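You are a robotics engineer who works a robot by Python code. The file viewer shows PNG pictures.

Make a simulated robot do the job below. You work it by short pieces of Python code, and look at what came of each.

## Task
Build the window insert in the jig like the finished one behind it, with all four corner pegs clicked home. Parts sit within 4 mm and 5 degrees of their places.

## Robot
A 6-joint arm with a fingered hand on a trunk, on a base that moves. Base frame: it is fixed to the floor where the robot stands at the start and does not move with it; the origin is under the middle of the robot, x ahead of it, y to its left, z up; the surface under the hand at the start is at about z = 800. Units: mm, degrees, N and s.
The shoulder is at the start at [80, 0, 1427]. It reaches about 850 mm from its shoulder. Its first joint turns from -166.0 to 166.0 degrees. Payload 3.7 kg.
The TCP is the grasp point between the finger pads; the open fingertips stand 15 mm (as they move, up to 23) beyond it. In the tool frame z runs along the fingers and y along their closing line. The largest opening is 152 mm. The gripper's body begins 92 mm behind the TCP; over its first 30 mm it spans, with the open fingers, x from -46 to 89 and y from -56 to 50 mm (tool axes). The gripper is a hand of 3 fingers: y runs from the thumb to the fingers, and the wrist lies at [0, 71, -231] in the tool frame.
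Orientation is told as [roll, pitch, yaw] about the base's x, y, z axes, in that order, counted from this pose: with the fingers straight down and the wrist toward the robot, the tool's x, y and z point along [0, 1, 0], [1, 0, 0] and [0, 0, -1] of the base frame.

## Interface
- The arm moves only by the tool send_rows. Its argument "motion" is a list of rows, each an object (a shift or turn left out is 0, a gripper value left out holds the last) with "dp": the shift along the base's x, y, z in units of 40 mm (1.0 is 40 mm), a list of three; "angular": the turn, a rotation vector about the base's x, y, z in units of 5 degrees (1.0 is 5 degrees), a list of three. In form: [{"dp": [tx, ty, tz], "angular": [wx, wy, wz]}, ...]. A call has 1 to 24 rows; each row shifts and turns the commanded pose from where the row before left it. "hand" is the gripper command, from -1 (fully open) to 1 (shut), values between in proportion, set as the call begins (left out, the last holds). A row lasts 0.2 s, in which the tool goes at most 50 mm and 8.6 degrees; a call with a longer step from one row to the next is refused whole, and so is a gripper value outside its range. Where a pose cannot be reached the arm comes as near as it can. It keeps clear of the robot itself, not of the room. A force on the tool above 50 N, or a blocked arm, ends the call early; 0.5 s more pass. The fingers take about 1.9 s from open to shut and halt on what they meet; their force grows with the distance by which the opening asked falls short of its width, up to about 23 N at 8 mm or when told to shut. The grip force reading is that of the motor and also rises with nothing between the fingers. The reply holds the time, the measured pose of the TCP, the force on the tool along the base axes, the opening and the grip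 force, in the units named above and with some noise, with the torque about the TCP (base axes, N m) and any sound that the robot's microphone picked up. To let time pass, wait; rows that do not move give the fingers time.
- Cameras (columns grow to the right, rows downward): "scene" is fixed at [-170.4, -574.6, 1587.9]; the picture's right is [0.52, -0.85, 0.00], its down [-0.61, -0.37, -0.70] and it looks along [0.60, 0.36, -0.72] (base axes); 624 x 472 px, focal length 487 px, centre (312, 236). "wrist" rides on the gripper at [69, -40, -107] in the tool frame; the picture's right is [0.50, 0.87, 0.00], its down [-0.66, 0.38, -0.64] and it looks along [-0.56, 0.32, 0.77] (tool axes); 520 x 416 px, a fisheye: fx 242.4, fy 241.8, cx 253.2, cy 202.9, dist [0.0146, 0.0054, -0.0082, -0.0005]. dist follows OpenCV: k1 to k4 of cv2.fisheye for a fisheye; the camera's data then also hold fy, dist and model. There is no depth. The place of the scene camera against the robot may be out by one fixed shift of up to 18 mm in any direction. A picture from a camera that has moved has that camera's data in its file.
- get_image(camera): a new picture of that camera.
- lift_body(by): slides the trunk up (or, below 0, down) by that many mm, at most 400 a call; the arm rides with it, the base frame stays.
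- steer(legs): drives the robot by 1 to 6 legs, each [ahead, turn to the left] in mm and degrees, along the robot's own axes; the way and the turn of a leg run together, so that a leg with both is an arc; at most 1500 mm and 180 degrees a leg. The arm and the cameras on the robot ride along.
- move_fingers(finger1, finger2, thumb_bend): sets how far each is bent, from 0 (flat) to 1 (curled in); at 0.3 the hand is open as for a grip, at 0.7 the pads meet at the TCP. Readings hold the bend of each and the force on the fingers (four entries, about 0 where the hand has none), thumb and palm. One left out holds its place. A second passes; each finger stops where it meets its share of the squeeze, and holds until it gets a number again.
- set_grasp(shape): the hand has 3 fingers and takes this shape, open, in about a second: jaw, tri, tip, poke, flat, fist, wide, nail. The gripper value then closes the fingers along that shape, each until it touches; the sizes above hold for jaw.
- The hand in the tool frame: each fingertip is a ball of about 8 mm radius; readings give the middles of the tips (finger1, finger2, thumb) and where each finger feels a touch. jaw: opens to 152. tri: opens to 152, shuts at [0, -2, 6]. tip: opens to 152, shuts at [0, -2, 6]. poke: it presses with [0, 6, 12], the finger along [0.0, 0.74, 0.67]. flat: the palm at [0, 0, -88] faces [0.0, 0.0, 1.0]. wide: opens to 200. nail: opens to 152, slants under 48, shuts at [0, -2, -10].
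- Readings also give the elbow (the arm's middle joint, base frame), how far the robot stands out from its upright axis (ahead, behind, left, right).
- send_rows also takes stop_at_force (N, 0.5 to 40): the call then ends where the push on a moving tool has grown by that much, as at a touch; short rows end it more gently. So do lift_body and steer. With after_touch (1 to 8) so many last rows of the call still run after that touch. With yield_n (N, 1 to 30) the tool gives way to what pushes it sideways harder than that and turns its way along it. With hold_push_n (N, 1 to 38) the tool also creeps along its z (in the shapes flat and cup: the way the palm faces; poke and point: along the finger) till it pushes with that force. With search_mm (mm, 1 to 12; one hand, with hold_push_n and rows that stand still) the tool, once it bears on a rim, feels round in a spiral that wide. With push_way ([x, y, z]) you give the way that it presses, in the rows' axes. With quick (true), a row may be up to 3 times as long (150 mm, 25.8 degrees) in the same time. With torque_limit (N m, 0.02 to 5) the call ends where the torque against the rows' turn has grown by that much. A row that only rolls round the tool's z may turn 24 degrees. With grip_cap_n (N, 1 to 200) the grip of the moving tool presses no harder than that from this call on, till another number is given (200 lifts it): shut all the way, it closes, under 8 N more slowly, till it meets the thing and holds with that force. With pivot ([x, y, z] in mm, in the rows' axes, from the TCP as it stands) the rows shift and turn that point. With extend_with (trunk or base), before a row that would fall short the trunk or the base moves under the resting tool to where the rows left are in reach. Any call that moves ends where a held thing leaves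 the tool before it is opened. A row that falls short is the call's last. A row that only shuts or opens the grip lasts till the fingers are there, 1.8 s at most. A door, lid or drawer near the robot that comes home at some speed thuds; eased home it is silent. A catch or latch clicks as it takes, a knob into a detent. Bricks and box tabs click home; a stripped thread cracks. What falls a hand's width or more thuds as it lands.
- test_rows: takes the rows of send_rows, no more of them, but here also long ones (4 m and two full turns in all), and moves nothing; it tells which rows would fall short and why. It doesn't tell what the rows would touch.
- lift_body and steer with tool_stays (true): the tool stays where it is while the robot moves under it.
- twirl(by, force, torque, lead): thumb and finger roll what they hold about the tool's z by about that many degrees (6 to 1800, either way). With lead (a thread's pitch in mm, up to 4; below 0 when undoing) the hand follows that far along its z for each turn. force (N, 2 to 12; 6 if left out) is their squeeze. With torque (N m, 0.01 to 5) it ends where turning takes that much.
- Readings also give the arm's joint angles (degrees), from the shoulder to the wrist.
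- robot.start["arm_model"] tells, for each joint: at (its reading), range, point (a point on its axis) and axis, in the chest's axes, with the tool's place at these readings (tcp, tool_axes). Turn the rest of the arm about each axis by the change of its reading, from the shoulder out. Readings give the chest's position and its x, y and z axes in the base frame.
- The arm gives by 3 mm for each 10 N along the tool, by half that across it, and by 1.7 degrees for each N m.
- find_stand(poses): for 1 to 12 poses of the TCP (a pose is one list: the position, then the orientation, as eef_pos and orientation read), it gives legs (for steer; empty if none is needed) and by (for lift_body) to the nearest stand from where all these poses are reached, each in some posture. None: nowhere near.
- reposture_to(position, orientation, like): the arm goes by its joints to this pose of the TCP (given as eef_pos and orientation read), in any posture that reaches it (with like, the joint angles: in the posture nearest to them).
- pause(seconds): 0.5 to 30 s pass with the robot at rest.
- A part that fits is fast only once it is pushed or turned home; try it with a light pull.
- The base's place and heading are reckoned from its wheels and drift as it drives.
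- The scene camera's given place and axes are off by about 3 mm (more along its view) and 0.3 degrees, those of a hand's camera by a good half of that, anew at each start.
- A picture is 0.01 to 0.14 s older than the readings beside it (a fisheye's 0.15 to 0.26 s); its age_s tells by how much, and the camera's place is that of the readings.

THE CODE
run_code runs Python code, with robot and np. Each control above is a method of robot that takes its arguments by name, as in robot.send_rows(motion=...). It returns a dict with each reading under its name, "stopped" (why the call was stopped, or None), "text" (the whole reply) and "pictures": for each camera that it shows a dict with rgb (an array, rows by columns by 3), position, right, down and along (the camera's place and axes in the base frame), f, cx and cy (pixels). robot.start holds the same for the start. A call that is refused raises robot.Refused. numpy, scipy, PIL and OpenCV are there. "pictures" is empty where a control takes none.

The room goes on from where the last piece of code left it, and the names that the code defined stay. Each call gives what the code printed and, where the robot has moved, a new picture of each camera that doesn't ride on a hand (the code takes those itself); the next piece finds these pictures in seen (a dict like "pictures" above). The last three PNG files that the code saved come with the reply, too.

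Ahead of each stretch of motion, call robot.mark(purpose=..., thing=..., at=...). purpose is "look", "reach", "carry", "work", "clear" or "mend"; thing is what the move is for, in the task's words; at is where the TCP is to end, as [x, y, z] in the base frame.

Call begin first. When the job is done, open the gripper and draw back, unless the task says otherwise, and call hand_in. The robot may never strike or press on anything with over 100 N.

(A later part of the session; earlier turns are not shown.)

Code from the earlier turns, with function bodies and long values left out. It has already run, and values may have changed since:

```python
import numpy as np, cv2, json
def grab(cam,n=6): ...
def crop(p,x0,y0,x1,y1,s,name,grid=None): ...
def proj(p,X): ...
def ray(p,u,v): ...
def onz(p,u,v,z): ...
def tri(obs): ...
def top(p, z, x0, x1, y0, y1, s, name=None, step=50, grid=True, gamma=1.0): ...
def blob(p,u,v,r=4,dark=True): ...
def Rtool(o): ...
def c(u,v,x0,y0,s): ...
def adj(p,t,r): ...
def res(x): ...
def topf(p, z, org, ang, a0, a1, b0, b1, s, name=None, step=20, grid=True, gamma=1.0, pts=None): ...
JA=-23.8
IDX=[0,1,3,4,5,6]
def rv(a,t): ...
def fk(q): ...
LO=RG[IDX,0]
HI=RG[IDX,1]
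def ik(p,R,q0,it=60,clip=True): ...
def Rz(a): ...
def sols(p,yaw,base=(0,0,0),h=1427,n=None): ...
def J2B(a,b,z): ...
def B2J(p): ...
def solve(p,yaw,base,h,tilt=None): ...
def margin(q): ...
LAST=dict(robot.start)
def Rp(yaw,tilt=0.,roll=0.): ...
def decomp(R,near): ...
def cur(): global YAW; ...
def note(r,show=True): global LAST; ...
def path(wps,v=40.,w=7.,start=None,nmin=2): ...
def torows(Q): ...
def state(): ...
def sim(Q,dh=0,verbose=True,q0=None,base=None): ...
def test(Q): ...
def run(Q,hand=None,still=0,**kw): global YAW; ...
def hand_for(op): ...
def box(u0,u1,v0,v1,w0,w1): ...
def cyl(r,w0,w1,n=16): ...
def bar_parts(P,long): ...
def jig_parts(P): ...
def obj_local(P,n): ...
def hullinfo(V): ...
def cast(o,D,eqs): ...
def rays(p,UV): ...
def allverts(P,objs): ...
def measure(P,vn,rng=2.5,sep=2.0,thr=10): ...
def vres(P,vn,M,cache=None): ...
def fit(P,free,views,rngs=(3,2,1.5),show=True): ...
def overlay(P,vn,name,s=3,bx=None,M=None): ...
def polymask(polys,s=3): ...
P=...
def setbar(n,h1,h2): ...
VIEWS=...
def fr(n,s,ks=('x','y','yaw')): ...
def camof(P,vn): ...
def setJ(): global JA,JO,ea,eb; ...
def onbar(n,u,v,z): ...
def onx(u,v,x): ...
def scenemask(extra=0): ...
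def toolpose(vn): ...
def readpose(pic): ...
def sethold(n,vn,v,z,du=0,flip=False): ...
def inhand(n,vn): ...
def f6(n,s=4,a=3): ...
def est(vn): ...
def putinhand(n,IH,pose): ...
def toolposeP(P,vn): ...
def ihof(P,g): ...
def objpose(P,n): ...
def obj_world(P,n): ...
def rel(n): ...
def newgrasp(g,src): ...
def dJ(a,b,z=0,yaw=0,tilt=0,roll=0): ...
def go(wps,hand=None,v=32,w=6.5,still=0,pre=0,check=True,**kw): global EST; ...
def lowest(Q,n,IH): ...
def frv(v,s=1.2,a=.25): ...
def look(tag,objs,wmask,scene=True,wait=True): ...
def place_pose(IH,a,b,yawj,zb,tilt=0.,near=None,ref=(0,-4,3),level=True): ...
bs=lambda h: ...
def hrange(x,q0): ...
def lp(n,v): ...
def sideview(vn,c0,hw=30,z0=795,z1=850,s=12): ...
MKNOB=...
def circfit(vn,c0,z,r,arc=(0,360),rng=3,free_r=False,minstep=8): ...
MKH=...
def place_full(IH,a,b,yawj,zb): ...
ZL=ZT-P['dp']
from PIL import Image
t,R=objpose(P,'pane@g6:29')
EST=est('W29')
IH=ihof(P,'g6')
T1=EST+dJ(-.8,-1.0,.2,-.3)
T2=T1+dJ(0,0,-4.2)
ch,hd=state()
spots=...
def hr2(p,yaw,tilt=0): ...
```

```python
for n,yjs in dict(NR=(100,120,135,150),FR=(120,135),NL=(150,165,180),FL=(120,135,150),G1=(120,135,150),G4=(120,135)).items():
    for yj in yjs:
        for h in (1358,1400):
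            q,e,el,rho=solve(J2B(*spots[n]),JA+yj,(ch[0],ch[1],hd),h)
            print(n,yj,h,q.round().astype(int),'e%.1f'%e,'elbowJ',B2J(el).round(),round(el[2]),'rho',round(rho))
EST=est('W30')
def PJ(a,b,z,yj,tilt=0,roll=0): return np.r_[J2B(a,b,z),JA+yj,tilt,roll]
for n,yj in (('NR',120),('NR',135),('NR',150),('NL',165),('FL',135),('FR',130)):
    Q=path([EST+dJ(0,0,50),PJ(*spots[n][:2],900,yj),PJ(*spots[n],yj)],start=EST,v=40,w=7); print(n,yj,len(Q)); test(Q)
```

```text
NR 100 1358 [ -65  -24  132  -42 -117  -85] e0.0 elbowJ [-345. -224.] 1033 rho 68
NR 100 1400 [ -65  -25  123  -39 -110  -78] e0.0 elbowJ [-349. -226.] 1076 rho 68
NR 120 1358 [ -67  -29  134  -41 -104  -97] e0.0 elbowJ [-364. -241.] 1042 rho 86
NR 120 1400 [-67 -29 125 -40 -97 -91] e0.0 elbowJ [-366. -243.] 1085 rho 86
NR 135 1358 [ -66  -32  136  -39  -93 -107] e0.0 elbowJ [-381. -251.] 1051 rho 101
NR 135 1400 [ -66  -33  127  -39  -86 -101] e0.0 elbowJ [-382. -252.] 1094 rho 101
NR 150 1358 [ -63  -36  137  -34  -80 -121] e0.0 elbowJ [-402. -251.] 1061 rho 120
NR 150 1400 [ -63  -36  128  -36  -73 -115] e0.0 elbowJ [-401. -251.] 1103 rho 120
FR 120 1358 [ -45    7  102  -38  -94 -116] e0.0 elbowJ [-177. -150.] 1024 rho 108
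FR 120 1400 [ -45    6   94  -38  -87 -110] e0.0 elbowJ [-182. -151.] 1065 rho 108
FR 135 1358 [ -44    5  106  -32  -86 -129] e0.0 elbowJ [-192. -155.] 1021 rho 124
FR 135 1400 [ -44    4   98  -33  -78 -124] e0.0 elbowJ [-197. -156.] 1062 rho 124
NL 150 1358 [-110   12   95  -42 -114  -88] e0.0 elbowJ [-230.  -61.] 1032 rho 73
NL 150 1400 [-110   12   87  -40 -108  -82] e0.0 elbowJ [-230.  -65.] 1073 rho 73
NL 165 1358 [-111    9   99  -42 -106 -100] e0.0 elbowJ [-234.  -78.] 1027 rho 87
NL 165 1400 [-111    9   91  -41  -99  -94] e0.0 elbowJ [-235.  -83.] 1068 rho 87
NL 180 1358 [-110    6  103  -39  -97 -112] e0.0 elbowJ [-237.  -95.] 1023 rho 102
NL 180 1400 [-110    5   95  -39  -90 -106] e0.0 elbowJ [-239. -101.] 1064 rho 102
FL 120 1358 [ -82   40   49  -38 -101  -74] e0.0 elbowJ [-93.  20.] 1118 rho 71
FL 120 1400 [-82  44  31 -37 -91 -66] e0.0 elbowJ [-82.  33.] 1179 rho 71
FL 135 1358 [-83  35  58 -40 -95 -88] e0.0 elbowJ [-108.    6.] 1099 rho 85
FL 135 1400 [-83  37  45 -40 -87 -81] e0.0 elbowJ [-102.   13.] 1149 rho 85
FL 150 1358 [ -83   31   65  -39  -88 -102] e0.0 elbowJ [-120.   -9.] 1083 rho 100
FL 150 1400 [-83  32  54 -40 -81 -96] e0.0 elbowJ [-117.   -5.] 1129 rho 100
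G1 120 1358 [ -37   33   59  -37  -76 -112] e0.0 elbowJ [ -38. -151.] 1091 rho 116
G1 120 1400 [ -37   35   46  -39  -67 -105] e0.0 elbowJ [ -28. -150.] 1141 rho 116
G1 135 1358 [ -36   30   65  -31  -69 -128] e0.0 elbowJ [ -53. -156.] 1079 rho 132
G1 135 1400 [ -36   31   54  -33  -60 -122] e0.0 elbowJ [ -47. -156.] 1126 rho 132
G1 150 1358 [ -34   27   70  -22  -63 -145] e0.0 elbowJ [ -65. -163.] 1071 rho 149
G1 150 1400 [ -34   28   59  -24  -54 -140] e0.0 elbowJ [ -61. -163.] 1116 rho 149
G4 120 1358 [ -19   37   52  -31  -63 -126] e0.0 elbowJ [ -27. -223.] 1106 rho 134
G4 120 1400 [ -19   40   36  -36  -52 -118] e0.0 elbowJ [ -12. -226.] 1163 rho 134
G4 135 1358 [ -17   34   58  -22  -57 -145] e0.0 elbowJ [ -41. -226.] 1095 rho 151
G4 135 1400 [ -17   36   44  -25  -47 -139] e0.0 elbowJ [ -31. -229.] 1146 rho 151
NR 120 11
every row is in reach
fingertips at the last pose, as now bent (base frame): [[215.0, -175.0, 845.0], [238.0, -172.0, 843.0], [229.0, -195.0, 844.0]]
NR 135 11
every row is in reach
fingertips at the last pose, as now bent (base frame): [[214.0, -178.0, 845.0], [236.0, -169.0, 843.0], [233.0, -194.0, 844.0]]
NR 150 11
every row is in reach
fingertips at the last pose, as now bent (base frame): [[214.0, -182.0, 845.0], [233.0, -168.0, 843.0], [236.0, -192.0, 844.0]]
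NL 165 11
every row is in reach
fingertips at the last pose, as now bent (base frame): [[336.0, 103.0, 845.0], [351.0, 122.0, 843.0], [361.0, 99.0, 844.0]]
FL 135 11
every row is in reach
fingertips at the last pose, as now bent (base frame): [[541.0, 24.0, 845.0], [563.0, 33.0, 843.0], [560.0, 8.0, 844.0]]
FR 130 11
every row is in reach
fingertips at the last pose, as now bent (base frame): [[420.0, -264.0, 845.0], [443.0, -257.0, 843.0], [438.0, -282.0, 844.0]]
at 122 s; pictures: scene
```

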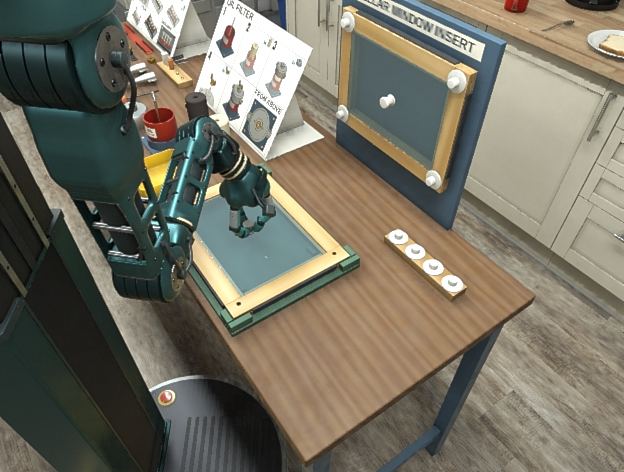

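```python
Q=path([EST+dJ(0,0,50),PJ(-200,-156,900,130),PJ(-220,-140,847,130)],start=EST,v=40,w=7); test(Q)
G={}
for n in ('G1','G2','G3','G4'):
    c0=J2B(*spots[n][:2],0)
    for v in ('S30','S28','W14','W15'):
        try:
            c_,r_,k=circfit(v,c0,820.5,20.5,rng=4,minstep=6); print(n,v,B2J(np.r_[c_,0]).round(2),r_,k)
            if v=='S30': G[n]=c_
        except Exception as e: print(n,v,'err',e)
p=camof(P,'S30'); im=np.array(Image.fromarray(p['rgb']).crop((375,220,475,305)).resize((1200,1020),Image.BICUBIC))
for n,c_ in G.items():
    an=np.linspace(0,2*np.pi,60)
    for z,r_ in ((820.5,20.5),(835.5,8.75)):
        for u,v in proj(p,np.c_[c_[0]+r_*np.cos(an),c_[1]+r_*np.sin(an),0*an+z]): cv2.circle(im,(int((u+.5-375)*12),int((v+.5-220)*12)),1,(255,0,0),-1)
Image.fromarray(im).save('s.png')
```

```text
would fall short: row 7, 8, 9 (row 7: joint 5 at its end (1 is at the shoulder); short by 33.0 mm and 3.0 degrees; the last pose is in reach with the trunk moved by 100.0 mm; with extend_with the robot looks for a place from which the rows are in reach)
fingertips at the last pose, as now bent (base frame): [[121.0, -121.0, 845.0], [144.0, -114.0, 843.0], [139.0, -138.0, 844.0]]
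G1 S30 [ 260.32 -189.43] 20.5 44
G1 S28 [ 260.3  -189.43] 20.5 44
G1 W14 [ 256.35 -188.7 ] 20.5 30
G1 W15 [ 256.73 -188.74] 20.5 28
G2 S30 [ 260.53 -241.41] 20.5 46
G2 S28 [ 260.78 -240.76] 20.5 51
G2 W14 [ 257.68 -241.13] 20.5 53
G2 W15 [ 258.08 -241.3 ] 20.5 56
G3 S30 [ 260.88 -293.57] 20.5 49
G3 S28 [ 260.82 -293.6 ] 20.5 48
G3 W14 [ 258.25 -293.36] 20.5 52
G3 W15 [ 257.89 -292.77] 20.5 26
G4 S30 [ 261.77 -344.34] 20.5 49
G4 S28 [ 261.76 -344.33] 20.5 49
G4 W14 [ 257.88 -346.37] 20.5 34
G4 W15 [ 258.97 -345.49] 20.5 56
at 122 s; pictures: scene, s.png
```

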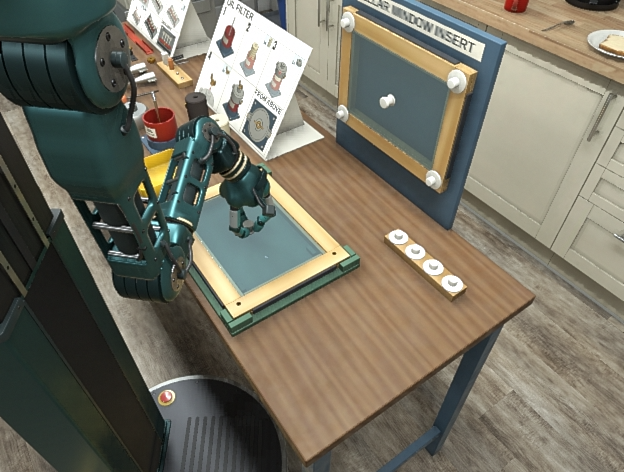

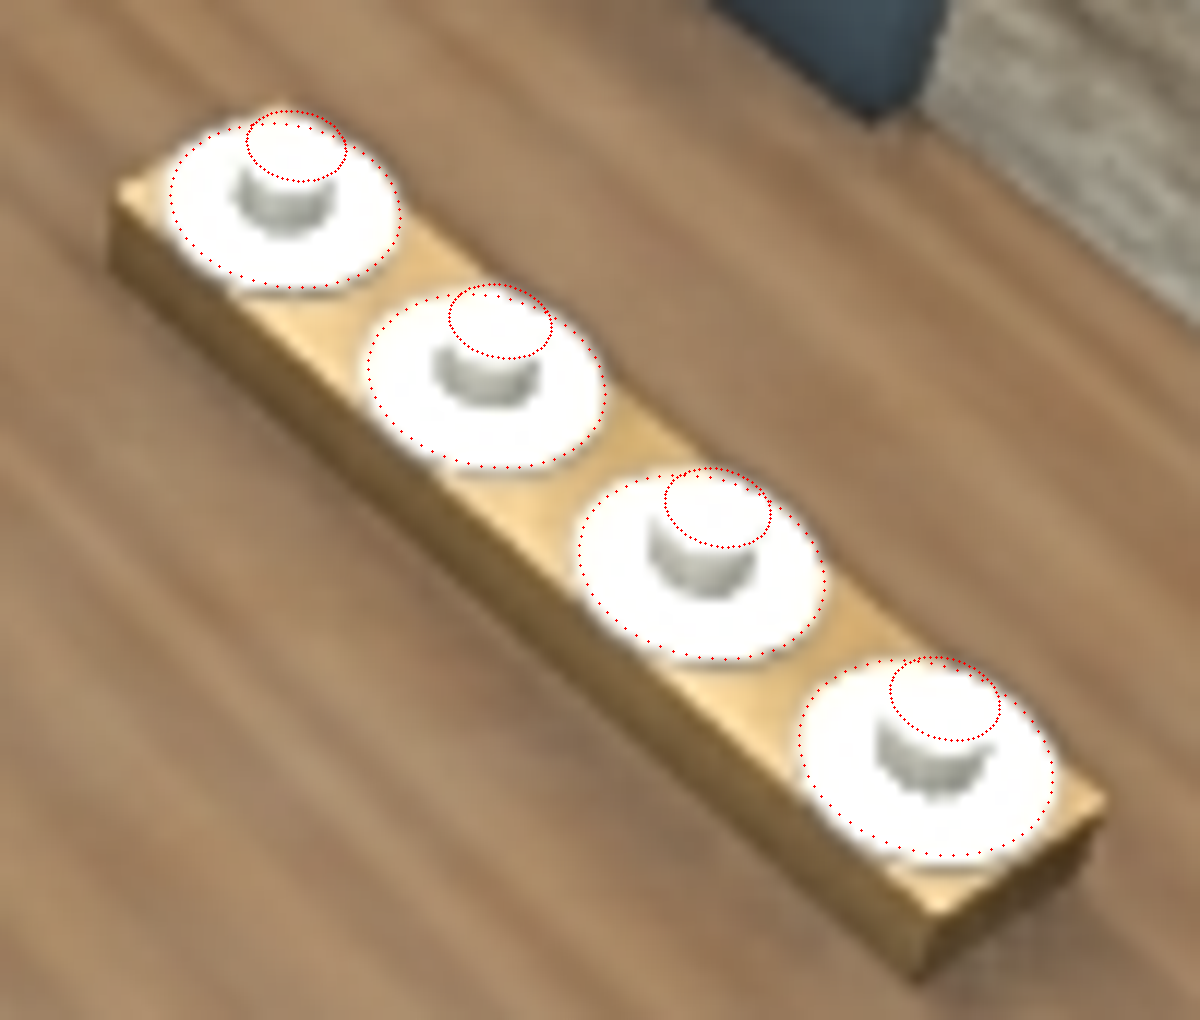

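```python
EST=est('W30')
robot.mark(purpose='carry',thing='pane of the window insert',at=(EST[:3]+[0,0,-1.2]).round(1).tolist())
r=go([EST+dJ(.1,.2,-1.2)],v=2,still=1)
robot.mark(purpose='clear',thing='pane of the window insert',at=(EST[:3]+[0,0,45]).round(1).tolist())
r=note(robot.send_rows(motion=[{'dp':[0,0,0]}]*2,hand=hand_for(44)))
T=PJ(259,-189.3,866,135)
robot.mark(purpose='reach',thing='first corner peg',at=PJ(259,-189.3,837.5,135)[:3].round(1).tolist())
r=go([EST+dJ(0,0,28),PJ(40,-30,897,149),PJ(235,-173,890,136),T],v=30,still=3)
OBJ=['S1@j','S2@j','L2@j','L1@j','jig']
look('31',OBJ,MKNOB,wait=False)
Image.fromarray(VIEWS['W31']['pic']['rgb']).resize((1560,1248),Image.LANCZOS).save('w.png')
crop(VIEWS['S31']['pic'],170,130,480,350,4,'s.png')
```

```text
t 123.6 pose [391.6 -80.2 846.7 127.6  -1.1  -1.7] J [ 0.5 -0.3] F [-1.4, -1.2, 3.5] T [0.06, 0.01, -0.06] open 20.4 gf 22.5 ff [24.8, 17.7, 0.0, 0.0, 22.1, 0.1] q [-78.1, -2.9, 0.0, 114.3, -37.1, -96.5, -113.6] h 1358.5 | stop None ['touch: [[8.0, 4.5, 4.6], [-9.4, 4.3, 4.7], [-0.3, -10.6, 3.3]]', "joints allow a turn about the tool's z of: [30.0, -50.0]"]
t 125.9 pose [391.7 -80.  847.  127.6  -1.   -1.6] J [ 0.5 -0.1] F [-0.1, 0.0, -0.2] T [-0.02, -0.01, 0.0] open 43.2 gf 0.0 ff [0.0, 0.0, 0.0, 0.0, 0.0, 0.0] q [-78.2, -2.9, 0.0, 114.4, -37.2, -96.6, -113.6] h 1358.5 | stop None ['mean force: [-0.06, 0.09, 0.69]', "joints allow a turn about the tool's z of: [30.0, -50.0]"]
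t 129.7 pose [ 557.3 -353.6  866.4  112.2   -0.1    0. ] J [ 259.1 -188.2] F [-0.3, -0.3, -0.5] T [0.0, -0.01, -0.01] open 43.9 gf 0.0 ff [0.2, 0.0, 0.0, 0.1, 0.0, 0.0] q [-36.3, 29.8, 0.0, 71.7, -29.9, -74.8, -130.5] h 1358.5 | stop None ['mean force: [0.33, 0.33, -0.25]', "joints allow a turn about the tool's z of: [70.0, -30.0]"]
at 130 s; pictures: scene, w.png, s.png
```

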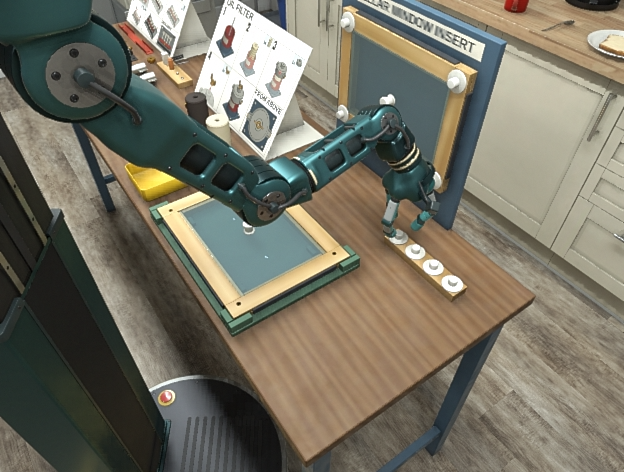

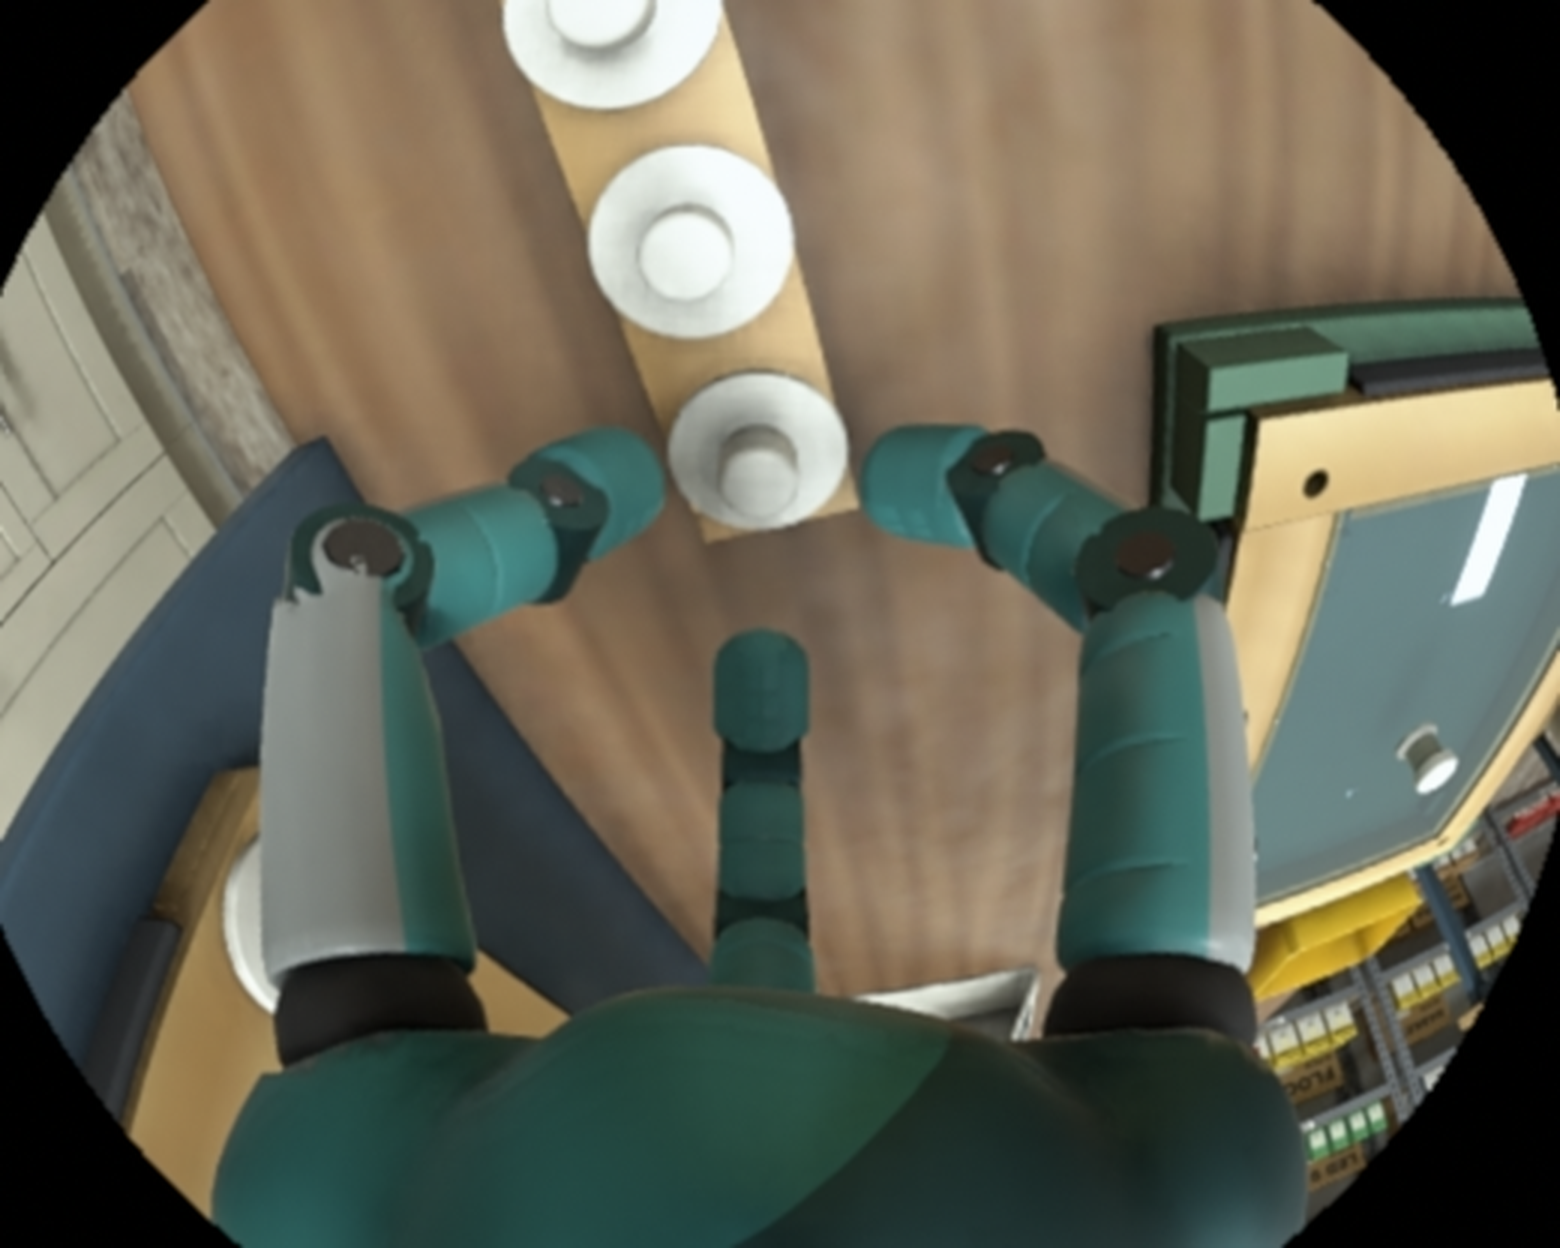

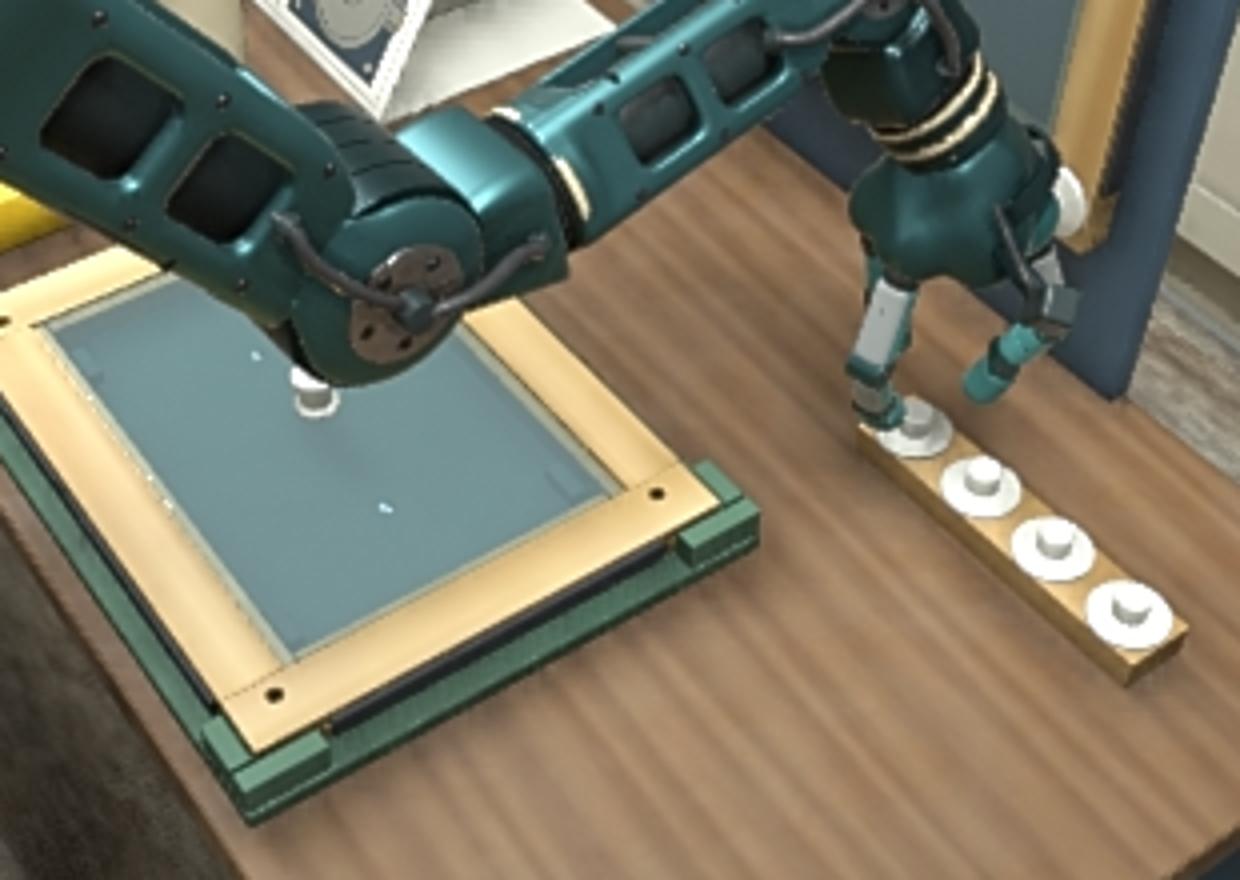

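```python
P.update({'pane@j.x':0.,'pane@j.y':0.,'pane@j.z':17.2,'pane@j.yaw':0.})
for v in ('W31','S31'): VIEWS[v]['objs']=OBJ+['pane@j']
Ms=fit(P,{**frv('W31',1.5,.3),'pane@j.x':1.5,'pane@j.y':1.5,'pane@j.z':1,'pane@j.yaw':.4},['W31','S31'],rngs=(3,2,1.5,1.2))
print(est('W31').round(2),B2J(est('W31')[:3]).round(2))
for n in ('G1','G2','G3'):
    for z in (819.5,820.5,821.5,822.5):
        o=[]
        for v in ('W31','S31'):
            c_,r_,k=circfit(v,G[n],z,20.5,rng=3,free_r=True,minstep=6); o.append((B2J(np.r_[c_,0]).round(2),round(r_,2),k))
        print(n,z,o)
overlay(P,'W31','w.png',3,None,Ms['W31'])
crop(VIEWS['W31']['pic'],180,30,300,190,8,'a.png')
```

```text
{'W31': (257, 1, 0.11), 'S31': (202, 3, 0.11)}
W31.x=0.04(0.60), W31.y=-0.45(0.41), W31.z=-1.04(0.74), W31.rx=0.06(0.09), W31.ry=0.11(0.18), W31.rz=-0.15(0.12), pane@j.x=2.36(0.75), pane@j.y=-0.59(0.93), pane@j.z=17.72(0.58), pane@j.yaw=0.25(0.34)
[ 556.97 -353.47  865.19  112.14   -0.29   -0.02] [ 258.72 -188.25]
G1 819.5 [(array([ 258.35, -189.05]), np.float64(21.01), np.int64(72)), (array([ 259.96, -187.71]), np.float64(21.45), np.int64(46))]
G1 820.5 [(array([ 258.2 , -189.56]), np.float64(20.87), np.int64(72)), (array([ 259.05, -188.17]), np.float64(21.62), np.int64(45))]
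G1 821.5 [(array([ 258.07, -190.08]), np.float64(20.73), np.int64(72)), (array([ 258.29, -188.76]), np.float64(21.64), np.int64(45))]
G1 822.5 [(array([ 257.92, -190.6 ]), np.float64(20.6), np.int64(72)), (array([ 257.52, -189.41]), np.float64(21.62), np.int64(45))]
G2 819.5 [(array([ 258.67, -241.57]), np.float64(20.98), np.int64(72)), (array([ 260.7 , -240.66]), np.float64(20.77), np.int64(57))]
G2 820.5 [(array([ 258.53, -241.73]), np.float64(20.84), np.int64(72)), (array([ 259.92, -241.25]), np.float64(20.72), np.int64(57))]
G2 821.5 [(array([ 258.38, -241.9 ]), np.float64(20.7), np.int64(72)), (array([ 259.15, -241.81]), np.float64(20.71), np.int64(57))]
G2 822.5 [(array([ 258.25, -242.07]), np.float64(20.57), np.int64(72)), (array([ 258.37, -242.42]), np.float64(20.68), np.int64(57))]
G3 819.5 [(array([ 259.06, -294.18]), np.float64(21.09), np.int64(38)), (array([ 261.32, -292.65]), np.float64(20.91), np.int64(62))]
G3 820.5 [(array([ 258.92, -294.01]), np.float64(20.95), np.int64(38)), (array([ 260.55, -293.18]), np.float64(20.88), np.int64(62))]
G3 821.5 [(array([ 258.77, -293.84]), np.float64(20.82), np.int64(38)), (array([ 259.8, -293.7]), np.float64(20.86), np.int64(62))]
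G3 822.5 [(array([ 258.63, -293.68]), np.float64(20.69), np.int64(38)), (array([ 259.04, -294.2 ]), np.float64(20.83), np.int64(62))]
at 130 s; pictures: w.png, a.png
```

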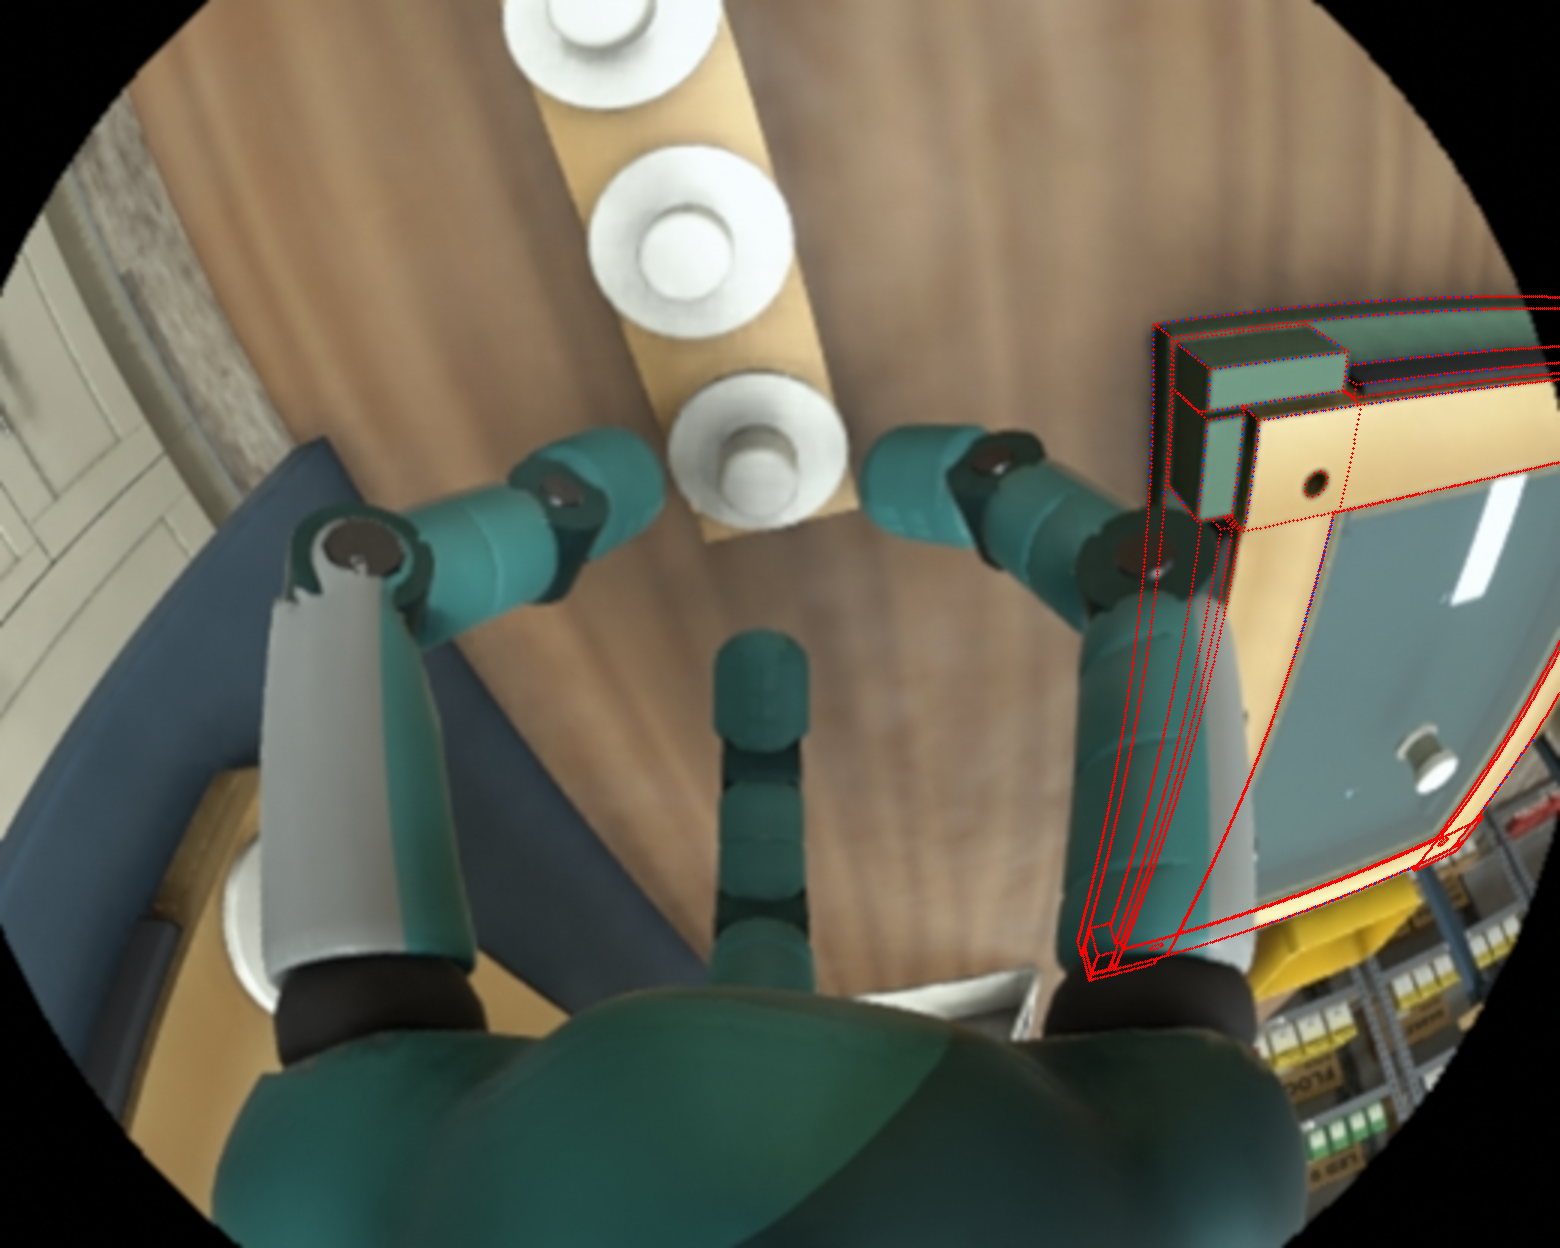

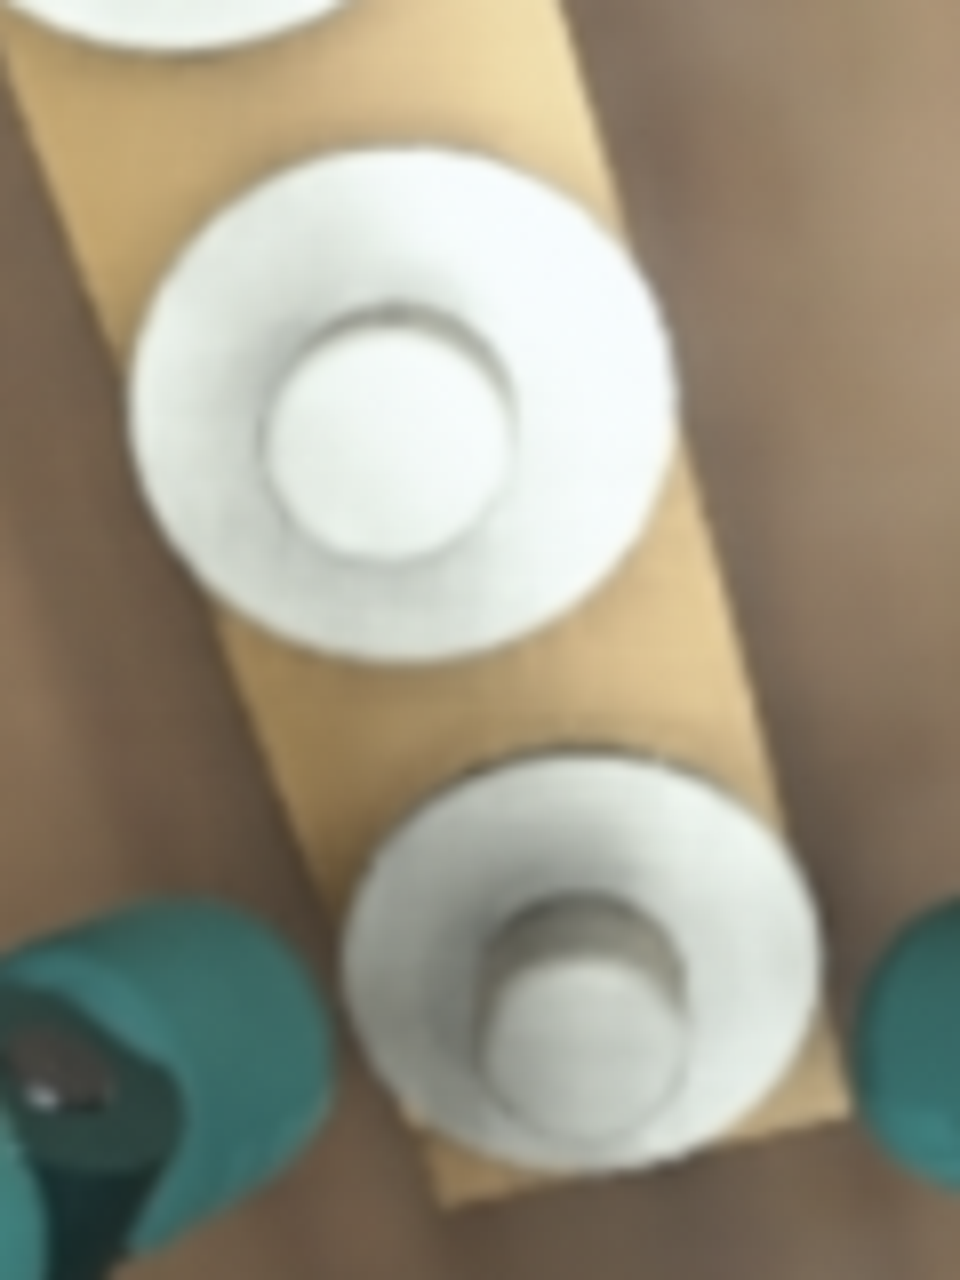

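```python
ZD=822.2
for n in ('G1','G2','G3'):
    G[n],r_,k=circfit('W31',G[n],ZD,20.6,rng=3,minstep=6); print(n,B2J(np.r_[G[n],0]).round(2))
G['G4']=G['G3']+(G['G2']-G['G1']+G['G3']-G['G2'])/2
p=camof(P,'W31')
for n in ('G1','G2'):
  for z in (833,834,835,836,837,838):
    c_,r_,k=circfit('W31',G[n],z,8.9,rng=2,free_r=True,minstep=2); print(n,z,(B2J(np.r_[c_,0])-B2J(np.r_[G[n],0])).round(2),round(r_,2),k)
Image.fromarray(np.hstack([sideview('W31',G['G1']),sideview('S31',G['G2']),])).save('a.png')
im=np.array(Image.fromarray(p['rgb']).crop((180,30,300,190)).resize((960,1280),Image.BICUBIC)); an=np.linspace(0,2*np.pi,60)
for n in ('G1','G2'):
    c_=G[n]
    for z,r_,col in ((ZD,20.6,(255,0,0)),(835.5,8.9,(0,0,255)),(ZD,8.9,(0,160,0))):
        for u,v in proj(p,np.c_[c_[0]+r_*np.cos(an),c_[1]+r_*np.sin(an),0*an+z]): cv2.circle(im,(int((u+.5-180)*8),int((v+.5-30)*8)),1,col,-1)
Image.fromarray(im).save('b.png')
print(LAST['fingertips'])
```

```text
G1 [ 257.96 -190.44]
G2 [ 258.3  -242.03]
G3 [ 258.76 -293.58]
G1 833 [0.09 0.71] 8.02 71
G1 834 [-0.07  0.14] 7.97 71
G1 835 [-0.22 -0.41] 7.92 71
G1 836 [-0.36 -0.98] 7.86 71
G1 837 [-0.48 -1.54] 7.78 71
G1 838 [0.11 0.21] 10.08 39
G2 833 [0.03 0.19] 8.46 72
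G2 834 [-0.12  0.01] 8.4 72
G2 835 [-0.27 -0.18] 8.34 72
G2 836 [-0.43 -0.36] 8.28 72
G2 837 [-0.58 -0.55] 8.21 72
G2 838 [-0.73 -0.73] 8.15 72
[[26.0, 15.3, 6.0], [-26.8, 15.1, 5.5], [0.1, -30.2, 5.7]]
at 130 s; pictures: a.png, b.png
```

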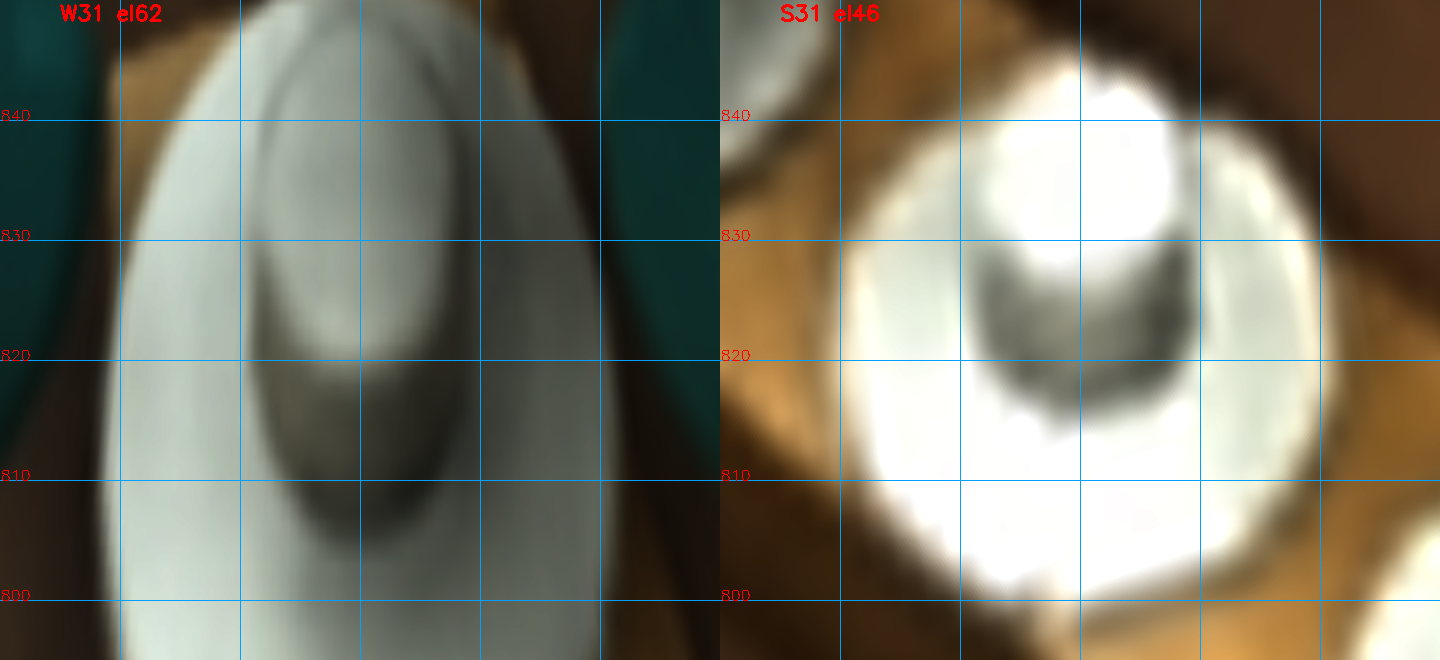

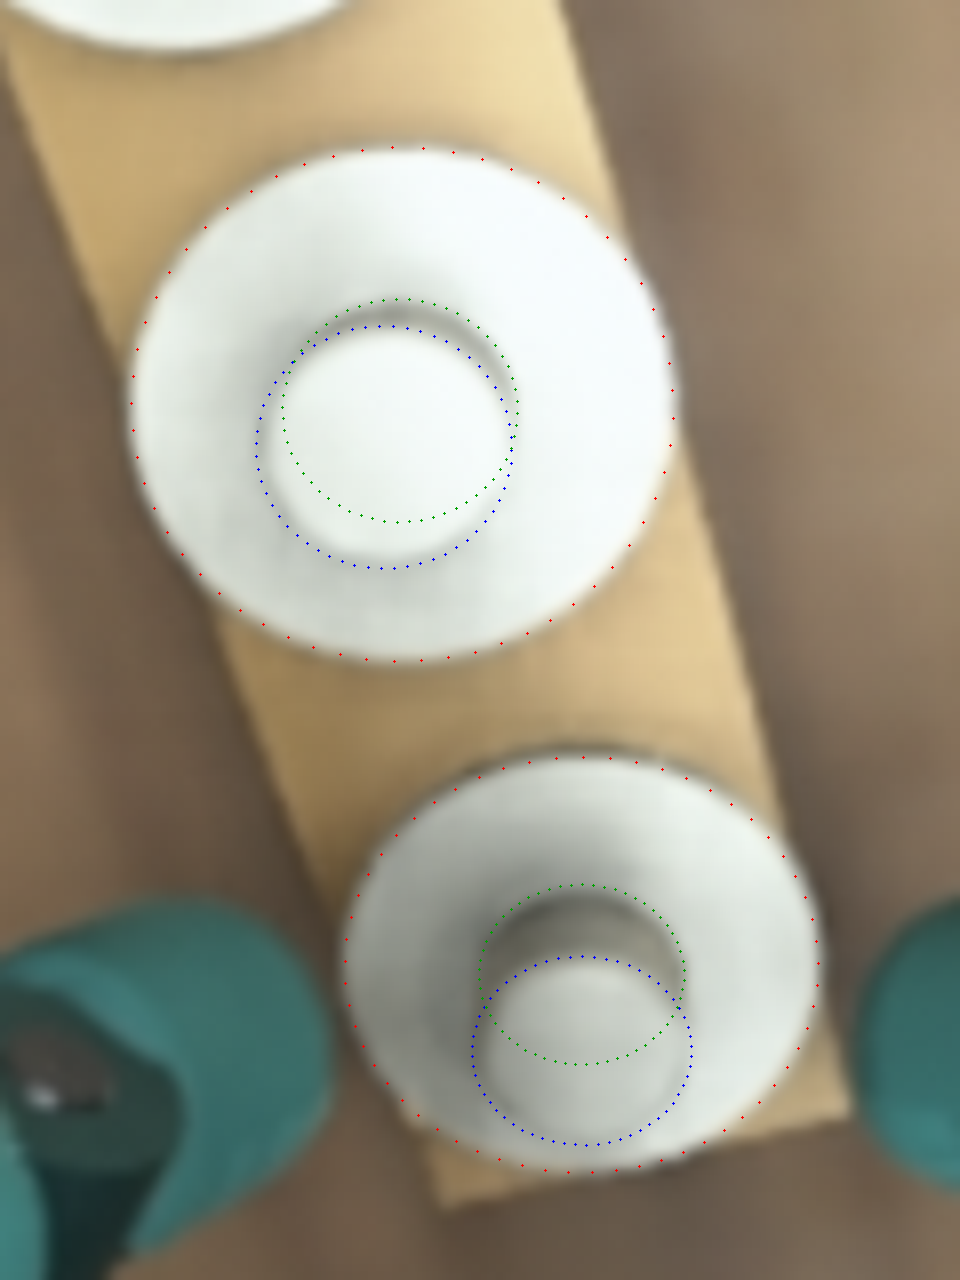

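```python
t_,R_=toolpose('W30'); tp_,Rp_=objpose(P,'pane@g6:30')
for z in (848,849,850,851,852):
    c_,r_,k=circfit('W30',tp_,z,11.5,rng=3,free_r=True,minstep=4); print(z,(R_.T@(np.r_[c_,z]-t_)).round(2),B2J(np.r_[c_,0]).round(2),round(r_,2),k)
    c_,r_,k=circfit('W31',tp_,z,11.5,rng=4,free_r=True,minstep=4); print('   W31',B2J(np.r_[c_,0]).round(2),round(r_,2),k)
ims=[]
for vn,tips in (('W31',LAST['fingertips']),('W30',[[11.9,6.6,2.6],[-12.1,7.1,4.7],[-0.6,-15.4,4.1]])):
    p=camof(P,vn); t_,R_=toolpose(vn); bx=(185,120,325,260)
    im=np.array(Image.fromarray(p['rgb']).crop(bx).resize((840,840),Image.BICUBIC))
    for tp in tips:
        X=t_+R_@np.array(tp); d=X-p['position']; d/=np.linalg.norm(d); e1=np.cross(d,[0,0,1.]); e1/=np.linalg.norm(e1); e2=np.cross(d,e1); an=np.linspace(0,2*np.pi,40)
        for u,v in proj(p,X+8*(np.cos(an)[:,None]*e1+np.sin(an)[:,None]*e2)): cv2.circle(im,(int((u+.5-bx[0])*6),int((v+.5-bx[1])*6)),1,(255,0,0),-1)
    for u,v in proj(p,t_+np.array([[0,0,z] for z in range(-5,20,2)])@R_.T): cv2.circle(im,(int((u+.5-bx[0])*6),int((v+.5-bx[1])*6)),1,(255,255,0),-1)
    ims.append(im)
Image.fromarray(np.hstack(ims)).save('a.png')
```

```text
848 [ 1.55 -1.01 -2.76] [ 0.14 -1.27] 10.61 32
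   W31 [ 0.5  -1.76] 10.52 23
849 [ 0.96 -0.25 -3.72] [-0.23 -0.41] 12.06 32
   W31 [-3.94  5.33] 11.73 23
850 [-0.95  0.94 -4.64] [-0.31  1.79] 11.35 59
   W31 [-3.12  4.63] 12.04 52
851 [-0.99  0.46 -5.65] [0.13 1.55] 11.84 61
   W31 [-1.16  2.42] 11.95 53
852 [-0.25  0.05 -6.68] [0.12 0.67] 11.71 61
   W31 [0.82 0.17] 11.84 53
at 130 s; pictures: a.png
```

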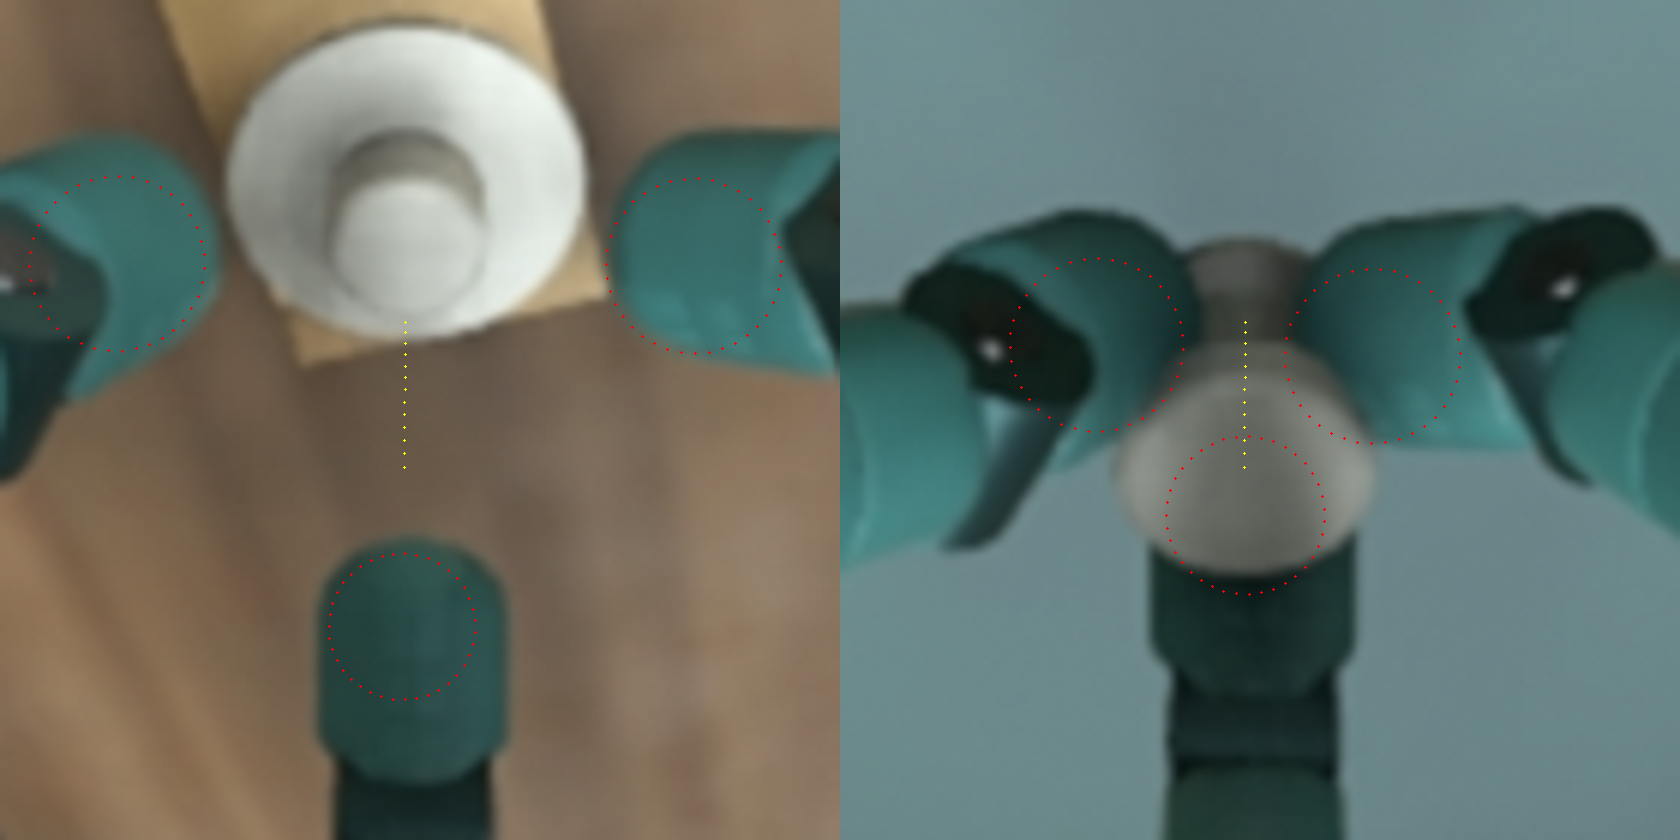

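```python
def rowsQ(Q,hand=None,still=0,**kw):
    global EST
    Q=np.array(Q); tx=robot.test_rows(motion=torows(Q))['text']; assert tx.startswith('every row'),tx
    r=run(Q,hand=hand,still=still,**kw); EST=Q[-1].copy() if r['stopped'] is None else cur(); return r
def descend(T,steps,nlat=3):
    # lateral/rotational correction in the first nlat rows, z by the given steps scaled to end at T[2]
    steps=np.array(steps,float); dz=EST[2]-T[2]; fine=steps[steps<=2].sum(); big=steps>2
    if big.any(): steps[big]*=(dz-fine)/steps[big].sum()
    Q=[EST.copy()]
    for i,s in enumerate(steps):
        u=min(1,(i+1)/nlat); u=u*u*(3-2*u); x=EST+(T-EST)*u; x[2]=Q[-1][2]-s; Q.append(x)
    return np.array(Q)
EST=est('W31'); T=np.r_[G['G1'],836.0,JA+135,0,0]
Q=descend(T,[4,5,5,5,3.5,2,1.5,1.2,1,1,.8]); print(Q.round(1))
robot.mark(purpose='reach',thing='first corner peg',at=(T[:3]+[0,0,1.5]).round(1).tolist())
r=rowsQ(Q,hand=hand_for(27),still=3,stop_at_force=3)
print(r['fingertips'],r.get('touch'))
look('32',OBJ+['pane@j'],MKNOB,wait=False)
crop(VIEWS['W32']['pic'],150,100,360,280,6,'w.png'); crop(VIEWS['S32']['pic'],360,190,450,270,12,'s.png')
```

```text
[[ 557.  -353.5  865.2  112.1   -0.3   -0. ]
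 [ 556.6 -353.9  861.3  112.2   -0.2   -0. ]
 [ 555.8 -354.7  856.5  112.2   -0.1   -0. ]
 [ 555.4 -355.2  851.7  112.2    0.     0. ]
 [ 555.4 -355.2  846.9  112.2    0.     0. ]
 [ 555.4 -355.2  843.5  112.2    0.     0. ]
 [ 555.4 -355.2  841.5  112.2    0.     0. ]
 [ 555.4 -355.2  840.   112.2    0.     0. ]
 [ 555.4 -355.2  838.8  112.2    0.     0. ]
 [ 555.4 -355.2  837.8  112.2    0.     0. ]
 [ 555.4 -355.2  836.8  112.2    0.     0. ]
 [ 555.4 -355.2  836.   112.2    0.     0. ]]
t 132.7 pose [ 555.1 -355.7  838.9  112.2    0.3   -0.1] J [ 257.9 -191. ] F [-0.1, 0.6, 3.1] T [0.05, -0.04, 0.0] open 27.3 gf 0.0 ff [0.0, 2.2, 0.1, 0.1, 0.1, 0.0] q [-36.0, 29.2, 0.0, 66.5, -31.0, -69.2, -127.6] h 1358.5 | stop None ['mean force: [-0.09, 0.02, 1.94]', 'touch: [-, [-16.4, 12.9, 15.1], -]', "joints allow a turn about the tool's z of: [60.0, -30.0]"]
[[19.4, 11.0, 6.4], [-17.7, 11.4, 5.7], [-1.0, -22.4, 5.9]] [None, [-16.4, 12.9, 15.1], None]
at 133 s; pictures: scene, w.png, s.png
```

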